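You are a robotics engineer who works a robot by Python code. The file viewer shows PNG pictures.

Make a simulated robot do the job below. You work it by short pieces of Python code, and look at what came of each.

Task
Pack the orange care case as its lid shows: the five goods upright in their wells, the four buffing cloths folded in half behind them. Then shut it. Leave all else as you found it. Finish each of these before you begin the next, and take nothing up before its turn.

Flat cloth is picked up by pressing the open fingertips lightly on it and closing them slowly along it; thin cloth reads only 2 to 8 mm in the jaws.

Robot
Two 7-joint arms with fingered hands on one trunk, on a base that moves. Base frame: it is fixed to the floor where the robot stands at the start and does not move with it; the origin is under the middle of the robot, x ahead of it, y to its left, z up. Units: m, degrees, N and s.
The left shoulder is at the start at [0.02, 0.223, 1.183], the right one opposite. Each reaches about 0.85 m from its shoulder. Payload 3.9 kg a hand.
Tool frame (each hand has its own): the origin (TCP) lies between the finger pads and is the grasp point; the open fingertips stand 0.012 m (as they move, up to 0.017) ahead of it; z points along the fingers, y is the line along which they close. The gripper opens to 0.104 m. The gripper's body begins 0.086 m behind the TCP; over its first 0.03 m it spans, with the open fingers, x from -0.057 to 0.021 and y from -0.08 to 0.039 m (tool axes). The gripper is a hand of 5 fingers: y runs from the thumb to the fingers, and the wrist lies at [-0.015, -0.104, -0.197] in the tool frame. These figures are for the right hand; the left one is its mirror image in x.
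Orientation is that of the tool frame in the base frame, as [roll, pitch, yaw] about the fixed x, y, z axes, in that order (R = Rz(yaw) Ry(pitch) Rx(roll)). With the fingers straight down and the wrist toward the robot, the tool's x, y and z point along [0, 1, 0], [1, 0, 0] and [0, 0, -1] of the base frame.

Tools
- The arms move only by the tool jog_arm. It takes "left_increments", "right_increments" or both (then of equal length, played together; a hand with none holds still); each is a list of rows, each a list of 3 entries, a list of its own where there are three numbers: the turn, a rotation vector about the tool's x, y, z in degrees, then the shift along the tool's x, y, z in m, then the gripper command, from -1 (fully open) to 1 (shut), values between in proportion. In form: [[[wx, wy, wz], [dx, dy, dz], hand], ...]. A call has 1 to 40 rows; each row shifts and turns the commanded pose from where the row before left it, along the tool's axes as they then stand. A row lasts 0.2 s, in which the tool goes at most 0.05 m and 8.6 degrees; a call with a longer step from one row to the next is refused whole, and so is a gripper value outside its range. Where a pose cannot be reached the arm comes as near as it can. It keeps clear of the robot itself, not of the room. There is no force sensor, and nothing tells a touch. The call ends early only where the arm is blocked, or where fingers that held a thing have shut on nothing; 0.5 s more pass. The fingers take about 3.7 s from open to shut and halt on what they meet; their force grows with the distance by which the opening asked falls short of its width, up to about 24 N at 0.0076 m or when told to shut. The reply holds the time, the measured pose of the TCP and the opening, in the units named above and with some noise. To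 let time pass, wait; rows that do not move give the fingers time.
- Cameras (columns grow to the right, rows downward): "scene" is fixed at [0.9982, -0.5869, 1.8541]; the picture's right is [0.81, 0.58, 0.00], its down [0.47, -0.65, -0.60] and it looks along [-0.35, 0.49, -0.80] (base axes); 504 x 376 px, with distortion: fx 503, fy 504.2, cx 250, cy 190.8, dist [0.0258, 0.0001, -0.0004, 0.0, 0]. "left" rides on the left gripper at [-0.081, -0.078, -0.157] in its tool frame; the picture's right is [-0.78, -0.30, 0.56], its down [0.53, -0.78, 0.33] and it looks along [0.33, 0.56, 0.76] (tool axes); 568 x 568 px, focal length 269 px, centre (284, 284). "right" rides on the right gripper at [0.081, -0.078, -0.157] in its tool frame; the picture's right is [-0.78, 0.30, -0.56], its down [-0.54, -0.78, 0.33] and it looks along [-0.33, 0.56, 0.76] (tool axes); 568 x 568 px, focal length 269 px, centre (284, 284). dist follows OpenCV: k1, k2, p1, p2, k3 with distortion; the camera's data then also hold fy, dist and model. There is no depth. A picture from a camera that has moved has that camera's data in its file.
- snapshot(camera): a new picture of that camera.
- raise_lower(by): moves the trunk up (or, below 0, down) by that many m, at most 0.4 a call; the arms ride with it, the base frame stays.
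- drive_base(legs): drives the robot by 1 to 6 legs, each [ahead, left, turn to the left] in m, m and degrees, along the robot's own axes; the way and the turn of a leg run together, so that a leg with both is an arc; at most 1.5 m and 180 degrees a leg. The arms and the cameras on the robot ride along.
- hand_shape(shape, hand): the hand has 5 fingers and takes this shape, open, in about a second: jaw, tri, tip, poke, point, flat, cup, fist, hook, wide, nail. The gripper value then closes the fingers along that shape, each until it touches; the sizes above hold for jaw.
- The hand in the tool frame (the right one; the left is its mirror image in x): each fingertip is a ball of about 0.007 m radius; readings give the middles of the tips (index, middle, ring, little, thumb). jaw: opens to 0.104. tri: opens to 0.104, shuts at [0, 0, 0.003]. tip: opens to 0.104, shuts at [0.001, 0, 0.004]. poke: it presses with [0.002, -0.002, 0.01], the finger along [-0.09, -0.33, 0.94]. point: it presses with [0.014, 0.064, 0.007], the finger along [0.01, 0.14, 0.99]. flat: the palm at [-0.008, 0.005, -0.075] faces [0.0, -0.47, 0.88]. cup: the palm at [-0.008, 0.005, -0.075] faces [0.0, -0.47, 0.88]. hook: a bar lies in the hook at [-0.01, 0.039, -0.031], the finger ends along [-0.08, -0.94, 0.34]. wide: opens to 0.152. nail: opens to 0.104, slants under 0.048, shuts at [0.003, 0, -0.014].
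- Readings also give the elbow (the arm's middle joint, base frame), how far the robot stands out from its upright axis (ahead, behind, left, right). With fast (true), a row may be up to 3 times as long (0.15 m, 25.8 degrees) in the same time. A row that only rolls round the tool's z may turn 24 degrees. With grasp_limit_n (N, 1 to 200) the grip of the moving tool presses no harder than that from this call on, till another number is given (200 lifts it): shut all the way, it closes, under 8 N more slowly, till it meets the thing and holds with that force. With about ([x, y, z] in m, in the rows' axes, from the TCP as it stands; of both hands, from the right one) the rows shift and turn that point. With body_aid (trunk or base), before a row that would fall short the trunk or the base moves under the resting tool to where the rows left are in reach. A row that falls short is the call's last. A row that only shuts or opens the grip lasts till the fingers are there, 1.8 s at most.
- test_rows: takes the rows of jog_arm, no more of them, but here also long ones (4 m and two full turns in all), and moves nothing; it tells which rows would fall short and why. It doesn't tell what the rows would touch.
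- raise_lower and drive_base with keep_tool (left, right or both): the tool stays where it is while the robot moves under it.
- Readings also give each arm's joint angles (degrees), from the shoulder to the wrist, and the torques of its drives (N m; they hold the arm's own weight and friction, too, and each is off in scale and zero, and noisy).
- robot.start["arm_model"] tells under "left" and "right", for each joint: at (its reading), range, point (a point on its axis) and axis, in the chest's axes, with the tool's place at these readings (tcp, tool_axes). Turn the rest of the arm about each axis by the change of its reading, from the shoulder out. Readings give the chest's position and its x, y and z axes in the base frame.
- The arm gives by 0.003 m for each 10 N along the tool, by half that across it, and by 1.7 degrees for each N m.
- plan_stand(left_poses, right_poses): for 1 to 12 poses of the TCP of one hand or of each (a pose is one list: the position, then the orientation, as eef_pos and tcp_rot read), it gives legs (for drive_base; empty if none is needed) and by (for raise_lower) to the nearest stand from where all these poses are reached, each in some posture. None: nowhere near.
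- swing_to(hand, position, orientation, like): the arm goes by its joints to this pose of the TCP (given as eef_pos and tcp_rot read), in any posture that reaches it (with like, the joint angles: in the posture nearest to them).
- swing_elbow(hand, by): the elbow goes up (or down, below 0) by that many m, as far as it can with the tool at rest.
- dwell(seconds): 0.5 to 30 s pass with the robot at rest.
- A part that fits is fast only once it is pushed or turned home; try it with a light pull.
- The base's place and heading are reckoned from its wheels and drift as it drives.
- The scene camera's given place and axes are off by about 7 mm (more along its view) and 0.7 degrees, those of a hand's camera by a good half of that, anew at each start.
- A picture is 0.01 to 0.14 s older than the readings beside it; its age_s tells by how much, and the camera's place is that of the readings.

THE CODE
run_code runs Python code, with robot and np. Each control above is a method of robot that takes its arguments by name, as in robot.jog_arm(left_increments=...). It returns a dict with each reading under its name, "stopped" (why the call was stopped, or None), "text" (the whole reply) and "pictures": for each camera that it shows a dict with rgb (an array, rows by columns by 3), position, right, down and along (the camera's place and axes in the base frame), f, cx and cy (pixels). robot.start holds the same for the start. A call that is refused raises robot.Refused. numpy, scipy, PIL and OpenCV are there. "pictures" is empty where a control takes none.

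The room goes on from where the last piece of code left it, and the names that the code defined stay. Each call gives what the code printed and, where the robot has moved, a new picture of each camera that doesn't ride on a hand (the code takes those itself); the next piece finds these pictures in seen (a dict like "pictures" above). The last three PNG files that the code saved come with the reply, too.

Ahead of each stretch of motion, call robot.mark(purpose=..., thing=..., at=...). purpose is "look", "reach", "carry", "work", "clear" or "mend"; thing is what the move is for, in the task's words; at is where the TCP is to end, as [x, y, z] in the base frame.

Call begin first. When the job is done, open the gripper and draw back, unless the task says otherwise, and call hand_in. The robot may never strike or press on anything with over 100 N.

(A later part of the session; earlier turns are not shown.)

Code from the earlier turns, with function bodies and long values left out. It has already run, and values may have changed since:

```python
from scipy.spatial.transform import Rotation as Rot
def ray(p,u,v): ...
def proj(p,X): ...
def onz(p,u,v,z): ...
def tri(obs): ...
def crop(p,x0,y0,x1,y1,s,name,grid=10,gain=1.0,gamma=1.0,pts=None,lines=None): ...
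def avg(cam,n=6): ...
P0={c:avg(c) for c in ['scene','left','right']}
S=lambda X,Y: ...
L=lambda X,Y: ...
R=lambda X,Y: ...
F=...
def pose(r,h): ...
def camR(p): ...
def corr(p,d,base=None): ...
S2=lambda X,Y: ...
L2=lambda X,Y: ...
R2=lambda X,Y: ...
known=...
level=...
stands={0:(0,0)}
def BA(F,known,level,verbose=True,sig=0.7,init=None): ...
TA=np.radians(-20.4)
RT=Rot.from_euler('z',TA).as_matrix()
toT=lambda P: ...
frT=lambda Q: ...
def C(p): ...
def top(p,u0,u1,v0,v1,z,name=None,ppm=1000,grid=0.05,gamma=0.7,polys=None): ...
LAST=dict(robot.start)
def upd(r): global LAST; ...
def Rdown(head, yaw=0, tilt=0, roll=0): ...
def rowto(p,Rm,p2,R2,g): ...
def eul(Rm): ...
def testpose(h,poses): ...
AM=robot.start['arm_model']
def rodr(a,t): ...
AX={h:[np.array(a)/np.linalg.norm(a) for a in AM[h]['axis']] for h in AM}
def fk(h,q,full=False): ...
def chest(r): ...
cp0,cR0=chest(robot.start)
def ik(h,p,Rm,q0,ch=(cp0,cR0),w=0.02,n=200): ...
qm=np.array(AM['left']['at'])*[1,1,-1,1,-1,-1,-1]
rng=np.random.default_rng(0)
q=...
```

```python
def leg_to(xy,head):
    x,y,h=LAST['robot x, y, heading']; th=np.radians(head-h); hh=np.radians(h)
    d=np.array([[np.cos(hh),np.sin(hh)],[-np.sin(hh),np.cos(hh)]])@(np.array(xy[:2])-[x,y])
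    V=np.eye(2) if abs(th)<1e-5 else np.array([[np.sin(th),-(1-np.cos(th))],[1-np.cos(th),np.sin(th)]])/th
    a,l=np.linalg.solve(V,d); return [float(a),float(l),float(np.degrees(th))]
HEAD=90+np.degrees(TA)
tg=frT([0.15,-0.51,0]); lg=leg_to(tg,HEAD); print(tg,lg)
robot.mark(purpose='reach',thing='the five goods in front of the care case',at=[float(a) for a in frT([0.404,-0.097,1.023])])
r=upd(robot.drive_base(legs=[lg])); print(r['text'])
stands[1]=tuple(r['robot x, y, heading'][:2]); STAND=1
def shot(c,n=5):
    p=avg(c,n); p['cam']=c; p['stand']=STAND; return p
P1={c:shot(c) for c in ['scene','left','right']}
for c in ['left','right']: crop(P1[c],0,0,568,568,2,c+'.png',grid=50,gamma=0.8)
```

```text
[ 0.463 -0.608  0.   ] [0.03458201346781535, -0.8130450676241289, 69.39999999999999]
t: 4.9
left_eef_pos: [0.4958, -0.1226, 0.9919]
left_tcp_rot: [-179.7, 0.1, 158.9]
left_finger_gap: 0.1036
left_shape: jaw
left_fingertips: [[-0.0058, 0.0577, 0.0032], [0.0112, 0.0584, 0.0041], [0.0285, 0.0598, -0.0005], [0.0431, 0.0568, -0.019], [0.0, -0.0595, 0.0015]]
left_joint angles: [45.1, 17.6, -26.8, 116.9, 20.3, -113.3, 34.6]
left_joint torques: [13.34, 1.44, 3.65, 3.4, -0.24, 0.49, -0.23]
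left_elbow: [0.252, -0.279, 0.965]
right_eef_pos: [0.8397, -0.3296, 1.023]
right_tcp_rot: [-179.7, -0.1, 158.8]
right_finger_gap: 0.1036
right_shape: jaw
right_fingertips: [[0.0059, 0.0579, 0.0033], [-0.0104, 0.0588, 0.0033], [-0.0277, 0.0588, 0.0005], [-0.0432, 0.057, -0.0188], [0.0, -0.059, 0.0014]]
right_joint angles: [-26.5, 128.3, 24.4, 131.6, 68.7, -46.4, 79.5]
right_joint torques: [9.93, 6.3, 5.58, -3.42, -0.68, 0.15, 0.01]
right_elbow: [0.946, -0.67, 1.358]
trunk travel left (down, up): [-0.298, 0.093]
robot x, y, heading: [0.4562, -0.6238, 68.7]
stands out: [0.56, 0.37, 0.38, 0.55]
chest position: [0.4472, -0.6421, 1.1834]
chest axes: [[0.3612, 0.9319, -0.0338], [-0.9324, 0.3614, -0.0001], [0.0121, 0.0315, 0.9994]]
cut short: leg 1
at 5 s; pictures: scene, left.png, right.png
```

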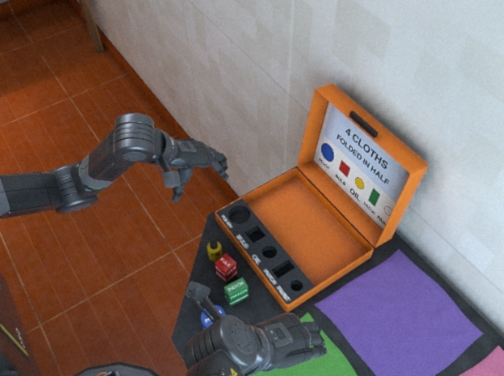

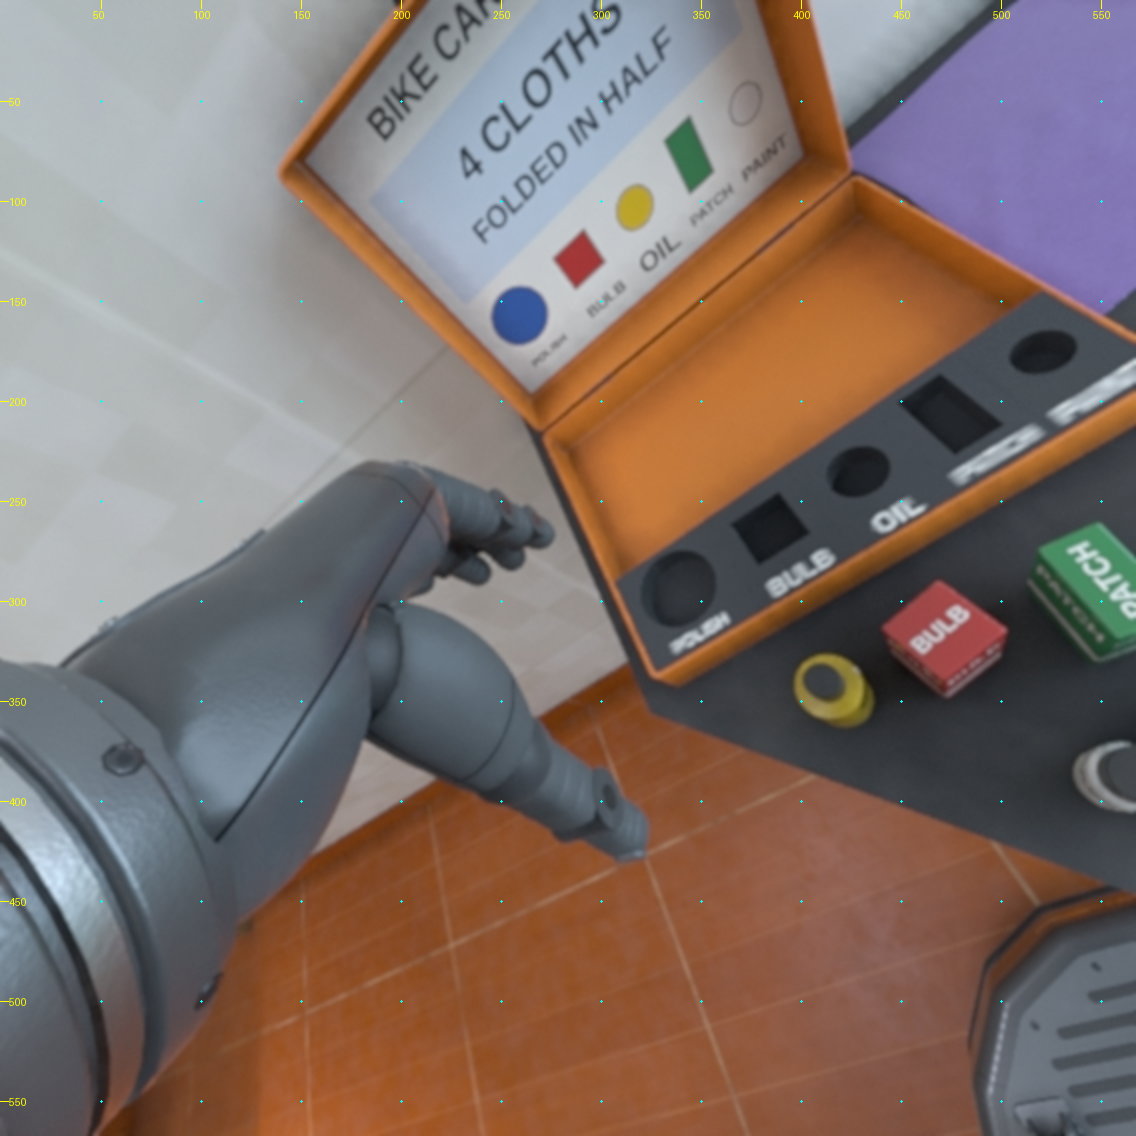

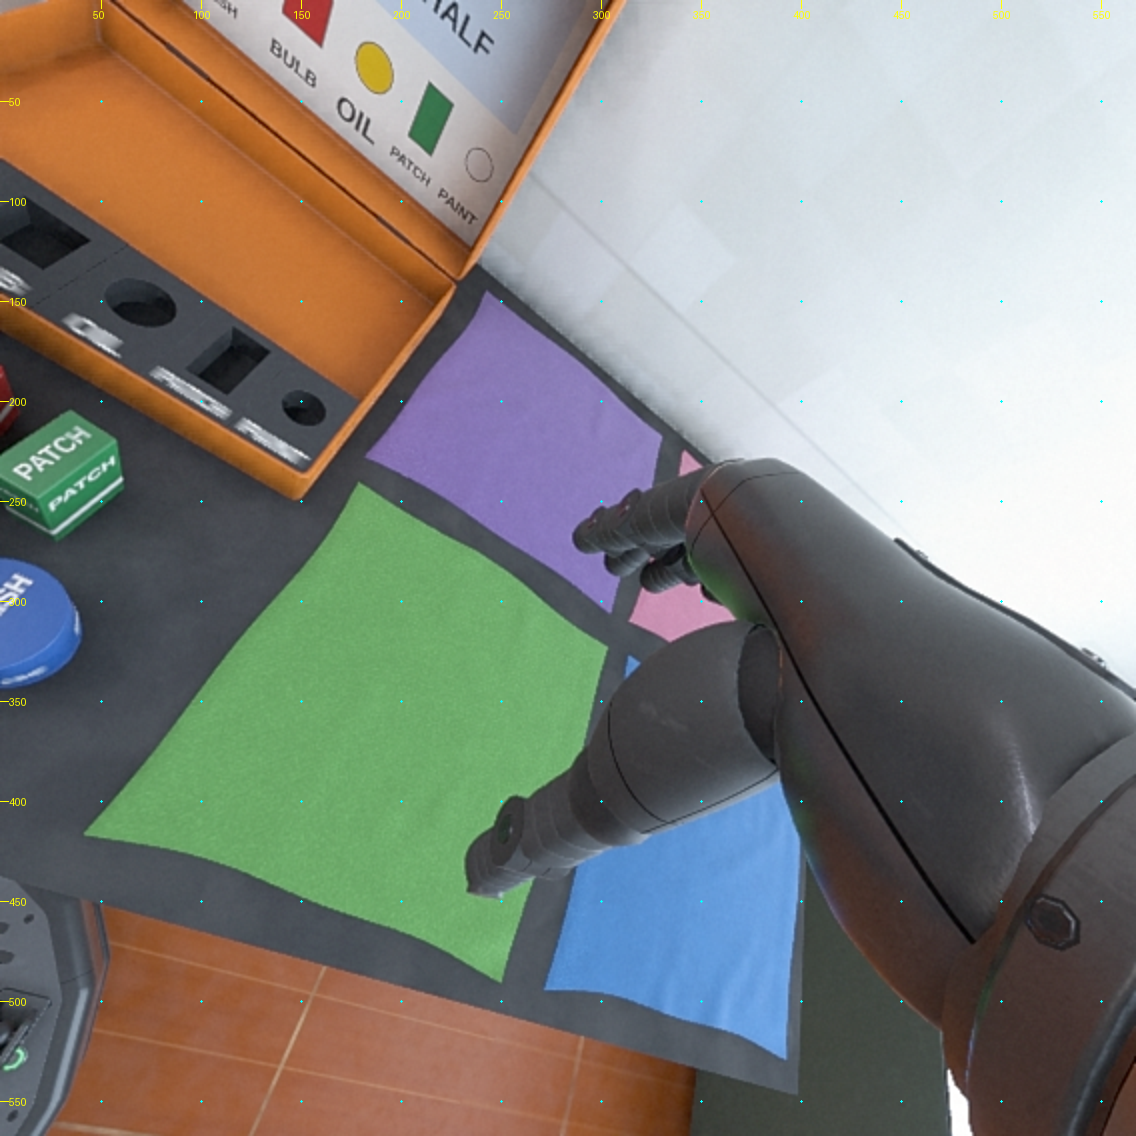

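```python
print(r['stopped'],[k for k in r], r.get('cut short'))
print(toT([*r['robot x, y, heading'][:2],0]))
crop(P1['left'],290,120,568,420,5,'a.png',gamma=0.6)
crop(P1['right'],0,70,250,350,5,'b.png',gamma=0.6)
crop(P1['scene'],140,90,340,376,4,'c.png',gamma=0.7)
```

```text
None ['stopped', 'text', 't', 'left_eef_pos', 'left_tcp_rot', 'left_finger_gap', 'left_shape', 'left_fingertips', 'left_joint angles', 'left_joint torques', 'left_elbow', 'right_eef_pos', 'right_tcp_rot', 'right_finger_gap', 'right_shape', 'right_fingertips', 'right_joint angles', 'right_joint torques', 'right_elbow', 'trunk travel left (down, up)', 'robot x, y, heading', 'stands out', 'chest position', 'chest axes', 'cut short', 'pictures'] leg 1
[ 0.1491 -0.5272  0.    ]
at 5 s; pictures: a.png, b.png, c.png
```

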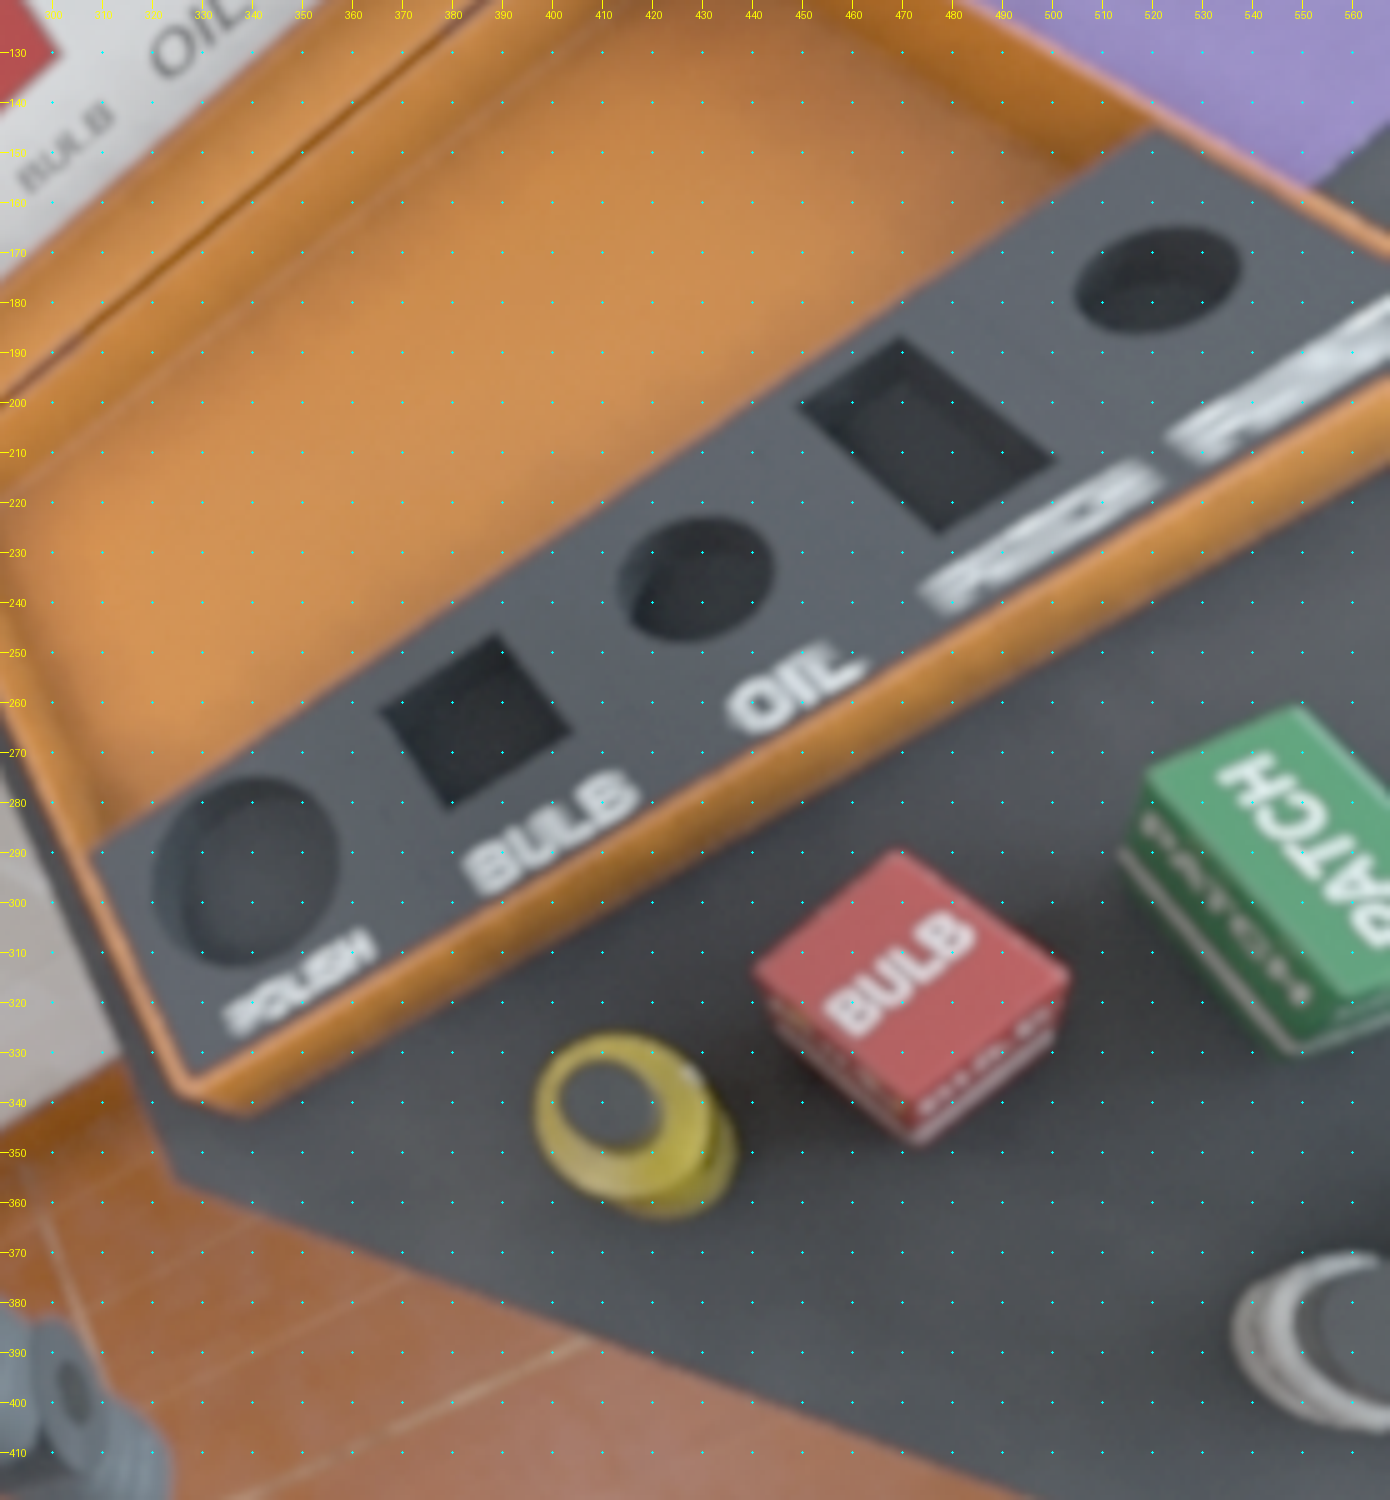

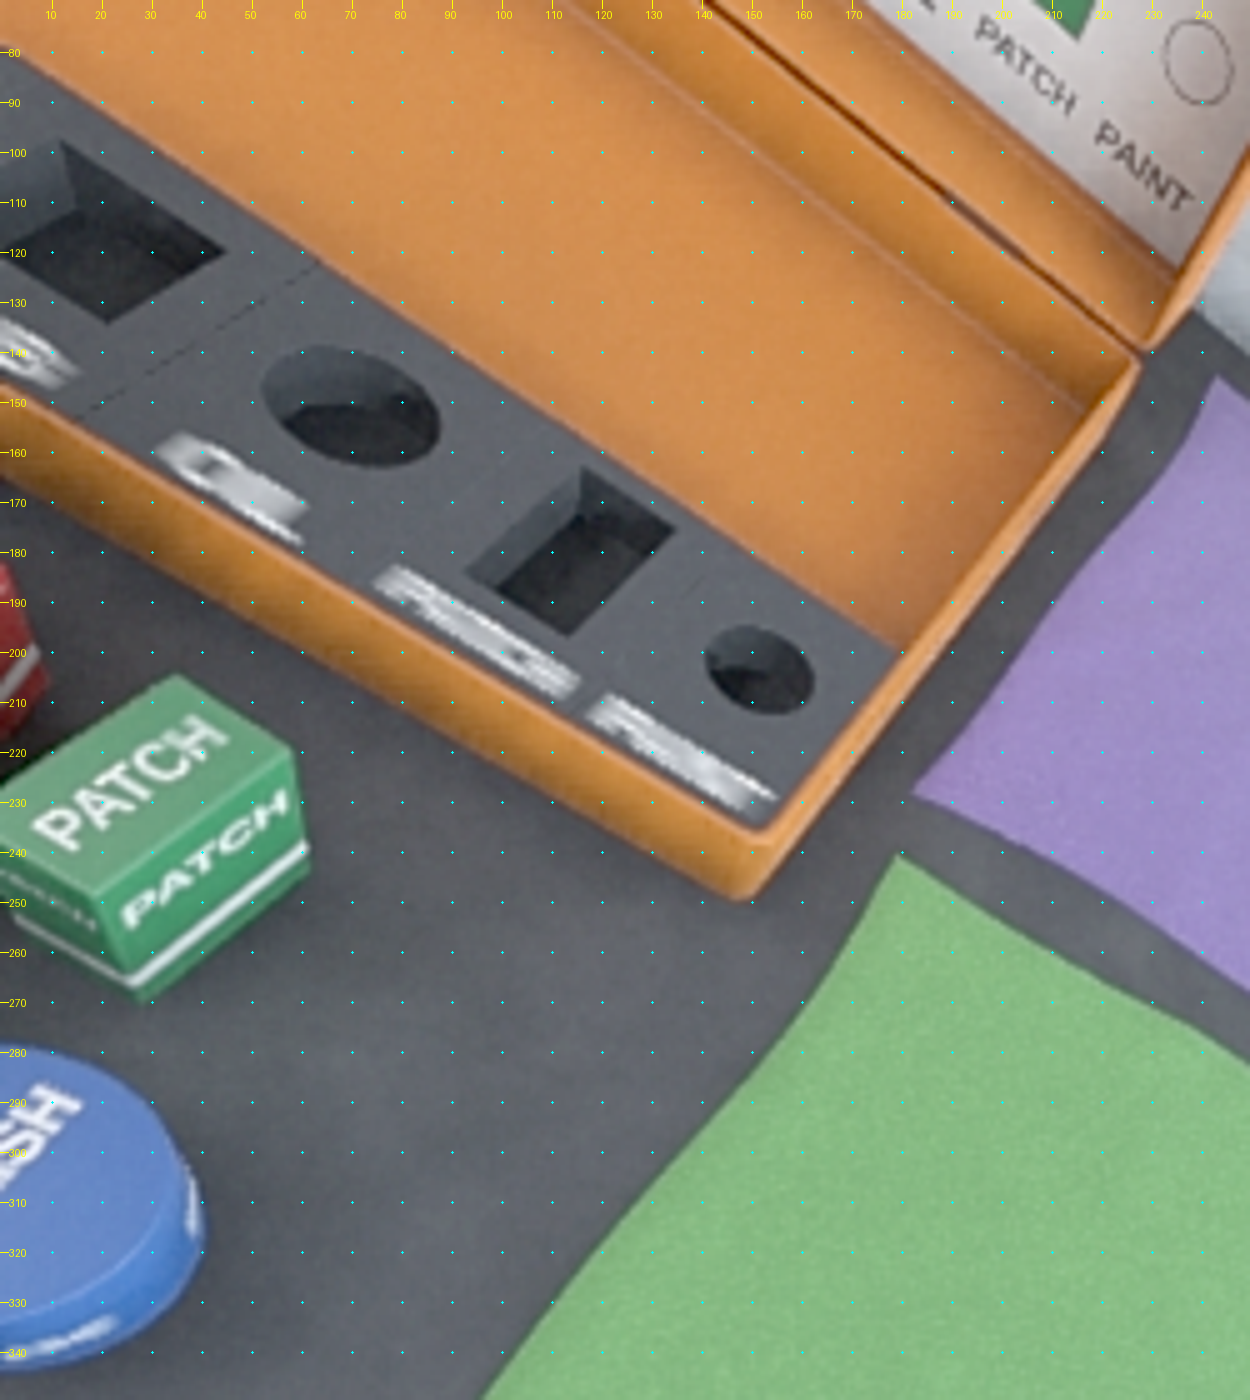

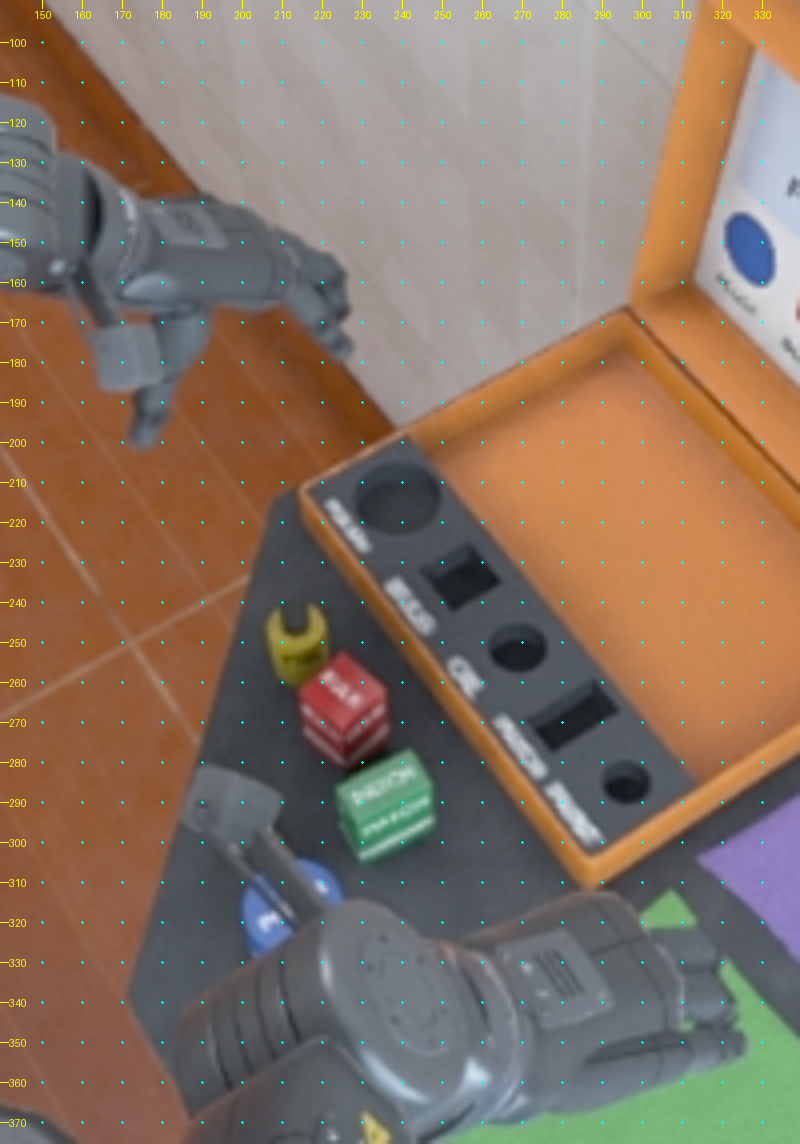

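```python
L1=lambda X,Y:(P1['left'],290+X/5-.5,120+Y/5-.5)
R1=lambda X,Y:(P1['right'],0+X/5-.5,70+Y/5-.5)
L1f=lambda X,Y:(P1['left'],X/2-.5,Y/2-.5)
R1f=lambda X,Y:(P1['right'],X/2-.5,Y/2-.5)
def add(k,*o): F.setdefault(k,[]).extend(o)
add('bw_fp',L1(449,812));add('bw_bp',L1(378,711),R1(60,141));add('bw_bo',L1(497,631),R1(227,251));add('bw_fo',L1(574,731),R1(108,325))
add('pw_fo',L1(937,536),R1(466,573));add('pw_bo',L1(794,406),R1(583,466));add('pw_bp',L1(901,335),R1(677,529));add('pw_fp',L1(1058,461),R1(568,637))
add('polw',L1(246,872));add('oilw',L1(696,579),R1(350,406));add('paintw',L1(1158,280),R1(760,670))
add('caseFL',L1(185,1090));add('caseFR',R1(760,838));add('caseBR',R1(1137,363),L1f(853,177));add('caseBL',L1f(544,433))
add('bulb1b',L1(753,971));add('bulb2b',L1(895,848));add('bulb3b',L1(1072,975));add('bulb4b',L1(913,1100))
add('patch1',L1(1145,772),R1(177,673));add('patch2',L1(1298,704),R1(293,751));add('patch3',R1(100,897));add('patch4',L1(1345,997))
add('oil',L1(611,1105));add('tabcorner',L1(175,1182))
add('lid_y',L1f(635,207),R1f(374,68));add('lid_r',L1f(580,259));add('lid_g',L1f(689,155),R1f(431,119))
add('lidTL',L1f(281,174)); add('purpBR',R1f(662,436)); add('pinkBL',R1f(684,450))
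add('foamL',L1(88,853));add('foamR',L1(1153,126),R1(903,652))
add('purpFL',R1(912,792),S(863,867)); add('greenBL',R1(897,853),S(828,912)); add('purpBL',R1(1216,374),S2(476,714))
add('greenFR',R1f(501,982),R2(1160,1073)); add('blueFL',R1f(545,989),R2(1178,1048)); add('blueFR',R1f(787,1059),R2(1313,907)); add('greenBR',R1f(608,648),R2(884,676)); add('purpFR',R1f(611,613),R2(838,627)); add('pinkFL',R1f(629,621),R2(852,613)); add('blueBL',R1f(629,655),R2(902,660))
level[2]+=['purpFL','greenBL','purpBL','greenFR','blueFL','blueFR','greenBR','purpFR','pinkFL','blueBL']
level.append(['bulb1b','bulb2b','bulb3b','bulb4b']); level.append(['patch1','patch2','patch3','patch4'])
D,B,X=BA(F,known,level)
print()
for k in X: print(k,toT(X[k]))
```

```text
scene [-2.9099  2.7248  8.5796] [ 0.1135 -0.8109  0.8679]
left [ 2.1382  1.8723 -4.3627] [-0.0241  0.0353 -0.2289]
right [ 2.1972 -0.1572  7.413 ] [-0.1459  0.0352 -0.1737]
{1: array([ 0.0042,  0.0026, -0.0141])}
bw_fp [ 0.5939 -0.0826  0.8352] [[0.3, 0.2], [0.3, -0.0], [-0.1, -0.1], [-0.1, -0.2]]
bw_bp [ 0.6057 -0.0497  0.8354] [[0.1, -0.5], [0.6, 0.3], [0.2, -0.1], [-0.1, -0.2], [0.2, 0.1]]
bw_bo [ 0.6381 -0.0617  0.8353] [[0.4, 0.3], [0.0, -0.0], [0.0, -0.0], [-0.1, -0.1], [-0.3, 0.0]]
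bw_fo [ 0.6259 -0.0946  0.8352] [[-0.0, -0.1], [-0.3, -0.1], [-0.0, 0.1], [0.4, 0.2], [-0.1, -0.3]]
pw_fo [ 0.7005 -0.1289  0.8355] [[0.1, -0.7], [0.4, 0.3], [-0.6, 0.0], [0.6, -0.5], [-0.1, 0.1]]
pw_bo [ 0.7167 -0.085   0.8356] [[-0.2, -0.5], [0.3, 0.5], [-0.2, -0.1], [0.3, -0.2], [0.1, 0.1]]
pw_bp [ 0.74   -0.0936  0.8353] [[0.2, 0.2], [-0.0, -0.1], [-0.1, -0.1], [-0.1, -0.0], [-0.2, 0.1]]
pw_fp [ 0.7235 -0.1376  0.8352] [[0.3, 0.0], [-0.1, -0.2], [0.1, -0.3], [-0.0, 0.2], [-0.2, 0.1]]
polw [ 0.5511 -0.0488  0.8354] [[-0.3, -0.2], [-0.5, 0.1], [1.3, 0.5], [-0.8, -0.0]]
oilw [ 0.6698 -0.0928  0.8355] [[-0.2, -0.3], [0.1, -0.1], [0.3, 0.3], [-0.7, 0.1], [0.5, 0.2]]
paintw [ 0.7668 -0.1289  0.8354] [[0.0, -0.1], [0.2, 0.0], [0.3, 0.0], [-0.4, -0.1], [0.2, 0.2]]
caseFL [ 0.4997 -0.0767  0.836 ] [[0.1, -0.4], [0.1, 1.0], [0.3, 0.0], [0.8, -0.3]]
caseFR [ 0.7747 -0.1787  0.8348] [[-0.5, -0.5], [-0.5, -0.1], [0.2, 0.0], [-0.1, 0.2]]
bulb1b [ 0.5977 -0.1623  0.8566] [[-0.3, 0.0], [-0.2, -0.2], [0.1, -0.0]]
bulb2b [ 0.6316 -0.167   0.8565] [[-0.5, -0.0], [-0.4, -0.3], [0.2, 0.0]]
bulb3b [ 0.6266 -0.2009  0.8567] [[-0.5, 0.3], [-0.2, -0.1], [-0.0, -0.1]]
bulb4b [ 0.5935 -0.1958  0.8566] [[0.4, 0.0], [0.3, 0.2], [-0.2, 0.0]]
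patch1 [ 0.6647 -0.1888  0.8558] [[-0.1, 0.0], [-0.3, -0.2], [0.3, 0.2], [0.2, -0.5], [-0.2, 0.1]]
patch2 [ 0.6856 -0.1988  0.8556] [[1.0, 2.9], [0.4, -0.3], [0.6, 0.2], [-0.2, -0.2], [-0.1, -0.3]]
patch3 [ 0.6669 -0.2395  0.8559] [[2.1, 2.5], [0.0, 0.1], [-0.2, -0.2]]
patch4 [ 0.6446 -0.2299  0.856 ] [[0.2, -1.0], [-1.1, 0.6], [0.3, -0.1]]
pol [ 0.6644 -0.2931  0.8442] [[-0.0, 0.0], [-0.0, -0.0]]
oil [ 0.5604 -0.159   0.8594] [[-0.2, 0.4], [0.3, 0.3], [-0.3, -0.3]]
paint [ 0.6046 -0.2615  0.8591] [[0.1, -0.1], [0.1, 0.1]]
tabcorner [ 0.4718 -0.0744  0.8002] [[-0.8, 0.7], [-0.3, -0.7], [0.1, 0.3]]
tabcorner2 [ 0.6065 -0.37    0.7996] [[0.1, -0.9], [1.2, -0.0]]
lidTL [0.5994 0.1891 1.0796] [[0.2, 0.5], [-0.2, -0.1], [-0.0, 0.4]]
lidTR [0.8737 0.0874 1.0804] [[-0.2, 0.4], [-0.3, 0.0]]
lidTLb [0.6182 0.2366 1.0739] [[-0.0, 0.0], [-0.0, 0.0]]
lid_y [0.7608 0.1528 0.8989] [[0.0, 0.2], [0.1, -0.0], [-0.2, 0.1], [0.2, -0.1]]
lid_r [0.71   0.1715 0.8991] [[0.0, 0.0], [0.1, 0.1], [-0.1, -0.1]]
lid_g [0.8076 0.1351 0.8995] [[-0.3, 0.1], [-0.4, 0.1], [0.2, -0.1], [-0.1, 0.0]]
caseBR [0.8614 0.0504 0.8344] [[-0.4, -0.0], [-0.9, -0.4], [-0.0, -0.5], [-0.2, -0.2], [0.7, 0.4]]
caseBL [0.586  0.154  0.8352] [[0.2, -0.1], [-0.2, -0.1], [0.1, 0.5]]
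purpBR [1.1408 0.019  0.8007] [[-0.1, 0.0], [-0.0, 0.3], [-0.4, 0.1], [0.4, 0.4]]
pinkBL [1.1747 0.0133 0.8004] [[0.0, -0.0], [-0.2, 0.3], [0.4, 0.1], [-0.1, 0.0]]
foamL [ 0.5282 -0.0054  0.8343] [[0.8, -0.2], [0.2, 0.0], [-0.0, 0.1], [0.0, -0.1]]
foamR [ 0.8009 -0.1067  0.8339] [[0.4, 0.6], [-0.5, -0.7], [0.6, -0.5], [-0.5, 0.5], [-0.4, 0.4]]
pinkBR [ 1.4007 -0.0847  0.8002] [[-0.0, -0.0], [-0.0, 0.0]]
tabBR [ 1.414  -0.0585  0.8   ] [[0.1, -0.5], [-0.5, -0.2]]
purpFL [ 0.8154 -0.1297  0.8003] [[-0.1, 0.2], [0.3, -0.1]]
greenBL [ 0.8139 -0.152   0.8003] [[-0.1, 0.2], [0.2, -0.2]]
purpBL [0.9064 0.1079 0.8002] [[0.0, -0.0], [-0.0, 0.0]]
greenFR [ 0.9466 -0.4816  0.8003] [[0.1, -0.1], [0.2, 0.5]]
blueFL [ 0.9797 -0.4908  0.8001] [[-0.1, -0.1], [0.4, -0.0]]
blueFR [ 1.2167 -0.5773  0.8002] [[0.0, -0.1], [0.1, 0.1]]
greenBR [ 1.0454 -0.2494  0.8003] [[0.1, -0.0], [-0.1, 0.2]]
purpFR [ 1.0502 -0.216   0.8003] [[-0.1, 0.3], [-0.2, -0.2]]
pinkFL [ 1.0718 -0.2196  0.8001] [[-0.1, -0.1], [0.2, -0.1]]
blueBL [ 1.0696 -0.2531  0.8004] [[0.1, 0.1], [-0.3, 0.1]]
left [1.7 1. ]; left [0.7 1.6]; left [-0.1  1.2]; left [-2.1 -3.1]; right [-0.3  0.2]; right [-0.8 -0.6]; right [-1.3  0.9]; right [ 3.2 -7.6]; scene [-0.7  0.1]; scene [-0.1 -0.2]; scene [-1.6 -0.1]; scene [-0.7 -0.6]; scene [-0.6 -0.1]; 
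bw_fp [0.0895 0.0281 0.8352]
bw_bp [0.0891 0.063  0.8354]
bw_bo [0.1237 0.063  0.8353]
bw_fo [0.1237 0.0279 0.8352]
pw_fo [0.2056 0.0218 0.8355]
pw_bo [0.2055 0.0687 0.8356]
pw_bp [0.2304 0.0687 0.8353]
pw_fp [0.2302 0.0217 0.8352]
polw [0.0376 0.0448 0.8354]
oilw [0.1642 0.045  0.8355]
paintw [0.2677 0.0449 0.8354]
caseFL [-0.0008  0.0008  0.836 ]
caseFR [0.2925 0.001  0.8348]
bulb1b [ 0.1209 -0.0453  0.8566]
bulb2b [ 0.1543 -0.0379  0.8565]
bulb3b [ 0.1615 -0.0715  0.8567]
bulb4b [ 0.1286 -0.0782  0.8566]
patch1 [ 0.1929 -0.0468  0.8558]
patch2 [ 0.216  -0.0489  0.8556]
patch3 [ 0.2126 -0.0935  0.8559]
patch4 [ 0.1884 -0.0923  0.856 ]
pol [ 0.229  -0.1447  0.8442]
oil [ 0.0847 -0.0552  0.8594]
paint [ 0.1619 -0.1359  0.8591]
tabcorner [-0.0278 -0.0068  0.8002]
tabcorner2 [ 0.2015 -0.2369  0.7996]
lidTL [-0.0001  0.2847  1.0796]
lidTR [0.2925 0.2849 1.0804]
lidTLb [0.0011 0.3358 1.0739]
lid_y [0.1639 0.3069 0.8989]
lid_r [0.1098 0.3067 0.8991]
lid_g [0.214  0.3066 0.8995]
caseBR [0.2939 0.246  0.8344]
caseBL [-0.0003  0.2471  0.8352]
purpBR [0.5667 0.314  0.8007]
pinkBL [0.6004 0.3203 0.8004]
foamL [0.0011 0.0775 0.8343]
foamR [0.2919 0.0776 0.8339]
pinkBR [0.8465 0.3073 0.8002]
tabBR [0.8498 0.3366 0.8   ]
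purpFL [0.3135 0.0611 0.8003]
greenBL [0.3199 0.0397 0.8003]
purpBL [0.316  0.3156 0.8002]
greenFR [ 0.5592 -0.223   0.8003]
blueFL [ 0.5934 -0.2201  0.8001]
blueFR [ 0.8457 -0.2185  0.8002]
greenBR [0.5708 0.0291 0.8003]
purpFR [0.5637 0.0621 0.8003]
pinkFL [0.5852 0.0663 0.8001]
blueBL [0.5948 0.034  0.8004]
at 5 s; pictures: none, as the robot has not moved
```

```python
from scipy.interpolate import PchipInterpolator
from scipy.spatial.transform import Slerp
def _bt():
    if STAND==0: return np.eye(3),np.zeros(3),np.zeros(3)
    b=B[STAND]; c=np.array([*stands[STAND],0]); return Rot.from_euler('z',b[2]).as_matrix(),c,np.array([b[0],b[1],0])
def T2told(Q):
    Rz,c,b=_bt(); return Rz.T@(frT(Q)-c-b)+c
def told2T(P):
    Rz,c,b=_bt(); return toT((np.array(P)-c)@Rz.T+c+b)
def RT2told(Rm): return _bt()[0].T@RT@Rm
def Rtold2T(Rm): return RT.T@_bt()[0]@Rm
def ori(yaw=0,tilt=0,roll=0): return Rdown(90,yaw,tilt,roll)   # in table frame
def tpose(h,r=None):
    p,Rm=pose(r or LAST,h); return told2T(p),Rtold2T(Rm)
def ytr(Rm):
    Rw=Rm@Rdown(0).T; a=Rot.from_matrix(Rw).as_euler('yxz',degrees=True); return np.round([a[2]-90,-a[0],a[1]],2)
def show(r=None):
    r=r or LAST
    for h in ['left','right']:
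        p,Rm=tpose(h,r); print(h,p,'ytr',ytr(Rm),'gap',r[h+'_finger_gap'],'q',r[h+'_joint angles'])
    print('t',r['t'],'stopped',r['stopped'],{k:r[k] for k in r if k not in robot.start})
def mark(purpose,thing,Q): robot.mark(purpose=purpose,thing=thing,at=[float(a) for a in T2told(Q)])
GR={'left':-1.,'right':-1.}
def gval(w): return float(np.clip(1-2*w/0.104,-1,1))
def plan(h,wps,step=0.04,astep=7,n=None,start=None,ease=True):
    # wps: list of (pos,R,grip) in the table frame; smooth path through them
    p,Rm=start or tpose(h)
    Ps=np.array([p]+[w[0] for w in wps],float); Rs=[Rm]+[w[1] for w in wps]; Gs=[GR[h]]+[w[2] for w in wps]
    d=[max(np.linalg.norm(Ps[i+1]-Ps[i])/step,np.degrees(Rot.from_matrix(Rs[i].T@Rs[i+1]).magnitude())/astep,0.05) for i in range(len(wps))]
    s=np.r_[0,np.cumsum(d)]
    if n is None: n=int(np.ceil(s[-1]*1.05+(1.6 if ease and s[-1]>1 else 0)))
    vel=np.ones(n)
    if ease and n>=3: vel[0]=0.55; vel[-1]=0.35; vel[-2]=0.75 if n>3 else 1
    t=np.minimum(np.cumsum(vel)/vel.sum()*s[-1],s[-1])
    Pt=PchipInterpolator(s,Ps)(t); Rt=Slerp(s,Rot.from_matrix(Rs))(t).as_matrix(); Gt=np.interp(t,s,Gs)
    return [(Pt[i],Rt[i],Gt[i]) for i in range(n)]
def torows(h,seq,start=None):
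    p,Rm=start or tpose(h); rows=[]
    for p2,R2,g in seq: rows.append(rowto(p,Rm,np.array(p2,float),R2,g)); p,Rm=np.array(p2,float),R2
    return rows
def play(seqs,test=False,**kw):
    n=max(len(s) for s in seqs.values())
    a={h+'_increments':torows(h,list(s)+[s[-1]]*(n-len(s))) for h,s in seqs.items()}
    if test: return robot.test_rows(**a)['text']
    r=upd(robot.jog_arm(**a,**kw))
    for h,s in seqs.items(): GR[h]=s[-1][2]
    return r
sl=plan('left',[([-0.20,-0.08,0.96],ori(-35),-1)])
print(play({'left':sl},test=True))
print(told2T([*LAST['robot x, y, heading'][:2],0]))
ch=chest(LAST)
pre=np.array([0.229,-0.145,0.925]); Rp=ori(-10)
for q0 in ([45,34,-74,128,15,-97,78],[25,25,-50,125,5,-97,55]):
  for Q,Rr in [(pre,Rp),([0.229,-0.145,0.835],Rp),([0.0376,0.045,0.855],ori(10)),([0.268,0.045,0.855],ori(0))]:
    q,e,ea,el=ik('right',T2told(Q),RT2told(Rr),q0,ch,w=0.003); print(q.round(0),round(e,4),told2T(el))
```

```text
every row is in reach
left fingertips at the last pose, as now bent (base frame): [[0.324, -0.06, 0.958], [0.315, -0.046, 0.957], [0.306, -0.031, 0.961], [0.295, -0.021, 0.98], [0.225, -0.123, 0.959]]
[ 0.1521 -0.5233  0.    ]
[  72.   30.  -83.  130.   37. -106.   98.] 0.0 [ 0.526  -0.2377  1.0845]
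[  49.   29.  -77.  123.   16. -102.   86.] 0.0 [ 0.5212 -0.2962  0.9837]
[ 67.  -6. -75.  61.  29. -70.  56.] 0.0 [ 0.3285 -0.2142  1.0494]
[ 61.  27. -68.  89.  32. -73.  56.] 0.0 [ 0.5141 -0.2545  1.0341]
[  67.   29.  -79.  130.   34. -109.   94.] 0.0 [ 0.5227 -0.2447  1.0626]
[  25.   18.  -52.  123.   -3. -105.   60.] 0.0 [ 0.4652 -0.3779  0.8974]
[ 60.  -9. -63.  61.  19. -73.  49.] 0.0 [ 0.3146 -0.2318  1.02  ]
[ 48.  20. -47.  89.  21. -80.  42.] 0.0 [ 0.4765 -0.2793  0.9745]
at 5 s; pictures: scene
```

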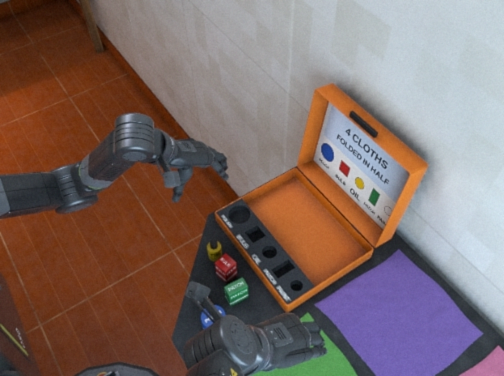

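```python
mark('clear','room over the wells for the right hand',[-0.20,-0.08,0.96])
r=play({'left':sl}); 
mark('reach','polish tin',pre)
r=upd(robot.hand_shape(shape='tri',hand='right'))
r=upd(robot.swing_to(hand='right',position=[float(a) for a in T2told(pre)],orientation=eul(RT2told(Rp)),like=[70,30,-81,130,35,-107,96]))
show(); print(r['right_fingertips'],r['right_elbow'],r['chest position'])
P2={c:shot(c) for c in ['right','left']}; ST2=LAST
for c in ['left','right']: crop(P2[c],0,0,568,568,2,c+'.png',grid=50,gamma=0.8)
```

```text
Traceback (most recent call last):
  File "code14", line 6, in <module>
    r=upd(robot.swing_to(hand='right',position=[float(a) for a in T2told(pre)],orientation=eul(RT2told(Rp)),like=[70,30,-81,130,35,-107,96]))
          ~~~~~~~~~~~~~~^^^^^^^^^^^^^^^^^^^^^^^^^^^^^^^^^^^^^^^^^^^^^^^^^^^^^^^^^^^^^^^^^^^^^^^^^^^^^^^^^^^^^^^^^^^^^^^^^^^^^^^^^^^^^^^^^^^^
Refused: it found no way there; nothing moved
at 8 s; pictures: scene
```

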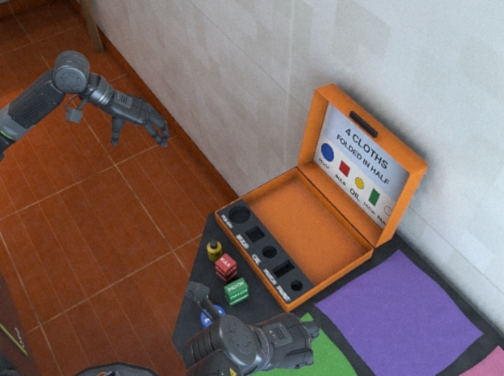

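```python
show(); print(LAST['right_fingertips'])
ch=chest(LAST)
q0=np.array(LAST['right_joint angles']); q1=np.array([70,30,-81,130,35,-107,96.])
for s in np.linspace(0,1,6):
    p,Rm=fk('right',q0+s*(q1-q0)); print(s,told2T(ch[0]+ch[1]@p))
def selfmotion(h,q,sgn,n=60,st=4):
    p0,R0=fk(h,q); out=[]; prev=None
    for i in range(n):
        for it in range(3):
            p1,R1,pts,axs=fk(h,q,True); J=np.vstack([np.cross(axs,p1-pts).T,0.3*axs.T])
            e=np.r_[p0-p1,0.3*Rot.from_matrix(R0@R1.T).as_rotvec()]; q=q+np.degrees(np.linalg.pinv(J)@e)
        out.append((q.copy(),ch[0]+ch[1]@pts[3]))
        nv=np.linalg.svd(J)[2][-1]
        if prev is None: nv*=np.sign(nv[1])*sgn
        else: nv*=np.sign(nv@prev)
        prev=nv; q=q+st*nv
    return out
for q,el in selfmotion('right',q0,-1,70)[::5]: print(q.round(0),told2T(el))
```

```text
left [-0.1995 -0.0802  0.9606] ytr [-35.01   0.2   -0.1 ] gap 0.1036 q [20.0, 53.5, 4.1, 109.8, 71.7, -86.5, -14.7]
right [ 0.4146 -0.118   1.0233] ytr [-1.71 -0.2   0.1 ] gap 0.1022 q [-26.4, 128.2, 24.3, 131.6, 68.7, -46.4, 79.4]
t 8.0 stopped None {}
[[0.0079, 0.0573, 0.0034], [-0.0085, 0.0608, 0.0041], [-0.0248, -0.0071, -0.0524], [-0.0369, -0.0091, -0.0545], [0.0, -0.059, 0.0014]]
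0.0 [ 0.4138 -0.1191  1.0243]
0.2 [ 0.5288 -0.1404  1.0063]
0.4 [ 0.531  -0.1608  0.9436]
0.6000000000000001 [ 0.443  -0.1532  0.8969]
0.8 [ 0.3244 -0.1413  0.897 ]
1.0 [ 0.2297 -0.1407  0.9298]
[-26. 128.  24. 132.  69. -46.  79.] [ 0.6276 -0.4033  1.3585]
[-35. 120.  36. 132.  68. -56.  75.] [ 0.6529 -0.4019  1.3133]
[-46. 115.  50. 132.  67. -63.  71.] [ 0.6666 -0.3993  1.2755]
[-58. 112.  64. 132.  66. -69.  69.] [ 0.6734 -0.3964  1.2451]
[-71. 110.  79. 132.  65. -73.  66.] [ 0.6765 -0.3934  1.2191]
[-83. 110.  93. 132.  64. -77.  64.] [ 0.6772 -0.3903  1.195 ]
[-96. 111. 108. 132.  62. -82.  62.] [ 0.6758 -0.3867  1.1705]
[-109.  113.  122.  132.   61.  -87.   59.] [ 0.6715 -0.3821  1.1431]
[-120.  117.  136.  132.   58.  -92.   56.] [ 0.6624 -0.376   1.1101]
[-130.  123.  149.  132.   55. -100.   51.] [ 0.6447 -0.3672  1.0697]
[-137.  132.  160.  132.   49. -108.   44.] [ 0.6146 -0.3555  1.0252]
[-141.  143.  169.  132.   42. -116.   35.] [ 0.5727 -0.3423  0.9851]
[-143.  153.  175.  132.   32. -123.   25.] [ 0.5241 -0.3293  0.9557]
[-143.  163.  181.  132.   22. -128.   13.] [ 0.4739 -0.3176  0.938 ]
at 8 s; pictures: none, as the robot has not moved
```

```python
cands=[]
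for Q,Rr in [([0.229,-0.145,0.915],ori(-10)),([0.229,-0.145,0.915],ori(10)),([0.24,-0.14,0.93],ori(10,12)),([0.26,-0.11,0.93],ori(15,15)),([0.29,-0.09,0.95],ori(15,20))]:
    for q0 in ([45,34,-74,128,15,-97,78],[80,45,-100,128,45,-90,100],[25,25,-50,125,5,-97,55]):
        q,e,ea,el=ik('right',T2told(Q),RT2told(Rr),q0,ch,w=0.0005,n=40)
        qs=np.array(LAST['right_joint angles'])
        path=np.array([told2T(ch[0]+ch[1]@fk('right',qs+s*(q-qs))[0]) for s in np.linspace(0,1,21)])
        cands.append((Q,Rr,q,path[:,2].min())); print(Q,ytr(Rr),q.round(0),round(e,4),path[:,2].min().round(3))
for Q,Rr,q,zm in cands:
    if zm<0.885: continue
    try:
        mark('reach','polish tin',Q)
        r=upd(robot.swing_to(hand='right',position=[float(a) for a in T2told(Q)],orientation=eul(RT2told(Rr)),like=[float(a) for a in q])); print('done',Q,q); break
    except robot.Refused as e: print('refused',Q,q.round(0),e)
show()
```

```text
[0.229, -0.145, 0.915] [-10.  -0.   0.] [  53.   26.  -67.  129.   24. -114.   82.] 0.0 0.869
[0.229, -0.145, 0.915] [-10.  -0.   0.] [ 83.  30. -97. 129.  42. -98. 107.] 0.0 0.893
[0.229, -0.145, 0.915] [-10.  -0.   0.] [  39.   18.  -53.  129.   10. -114.   65.] 0.0174 0.862
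[0.229, -0.145, 0.915] [10. -0.  0.] [ 55.  34. -67. 131.  31. -97.  67.] 0.0 0.887
[0.229, -0.145, 0.915] [10. -0.  0.] [ 85.  37. -98. 131.  40. -82.  88.] 0.0 0.908
[0.229, -0.145, 0.915] [10. -0.  0.] [  35.   23.  -46.  131.   19. -106.   46.] 0.0 0.871
[0.24, -0.14, 0.93] [10. 12.  0.] [ 53.  39. -70. 138.  17. -92.  70.] 0.0 0.897
[0.24, -0.14, 0.93] [10. 12.  0.] [  84.   41. -102.  138.   24.  -83.   93.] 0.0 0.911
[0.24, -0.14, 0.93] [10. 12.  0.] [ 32.  28. -48. 138.   9. -98.  48.] 0.0 0.885
[0.26, -0.11, 0.93] [15. 15.  0.] [ 54.  47. -69. 135.  19. -78.  65.] 0.0 0.909
[0.26, -0.11, 0.93] [15. 15.  0.] [  84.   48. -102.  135.   20.  -70.   86.] 0.0 0.918
[0.26, -0.11, 0.93] [15. 15.  0.] [ 31.  35. -44. 135.  16. -84.  44.] 0.0 0.899
[0.29, -0.09, 0.95] [15. 20.  0.] [ 54.  54. -67. 135.  19. -70.  64.] 0.0 0.933
[0.29, -0.09, 0.95] [15. 20.  0.] [  84.   55. -101.  135.   17.  -64.   84.] 0.0 0.937
[0.29, -0.09, 0.95] [15. 20.  0.] [ 30.  41. -39. 135.  18. -76.  43.] 0.0 0.925
refused [0.229, -0.145, 0.915] [ 83.  30. -97. 129.  42. -98. 107.] it found no way there; nothing moved
refused [0.229, -0.145, 0.915] [ 55.  34. -67. 131.  31. -97.  67.] it found no way there; nothing moved
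refused [0.229, -0.145, 0.915] [ 85.  37. -98. 131.  40. -82.  88.] it found no way there; nothing moved
refused [0.24, -0.14, 0.93] [ 53.  39. -70. 138.  17. -92.  70.] it found no way there; nothing moved
done [0.24, -0.14, 0.93] [  83.8655   40.9029 -101.8126  138.0933   23.798   -83.4793   93.3101]
left [-0.2005 -0.0798  0.9599] ytr [-35.01   0.2   -0.2 ] gap 0.1036 q [20.0, 52.8, 4.6, 109.7, 71.2, -87.1, -15.1]
right [ 0.2399 -0.14    0.9303] ytr [10.09 12.    0.  ] gap 0.1022 q [79.8, 41.3, -97.7, 138.3, 23.0, -85.0, 90.4]
t 12.6 stopped None {}
at 13 s; pictures: scene
```

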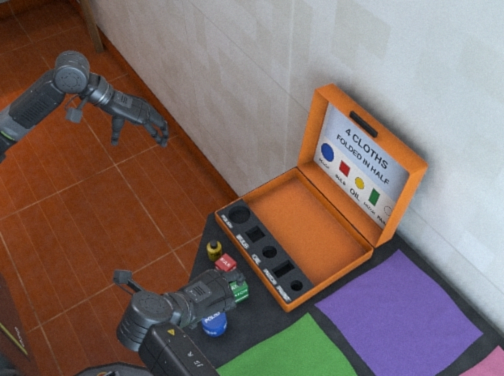

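```python
P2={c:shot(c,8) for c in ['right','left']}; ST2=LAST
for c in ['left','right']: crop(P2[c],0,0,568,568,2,c+'.png',grid=50,gamma=0.8)
print(LAST['chest position'])
```

```text
[0.4461, -0.6421, 1.184]
at 13 s; pictures: left.png, right.png
```

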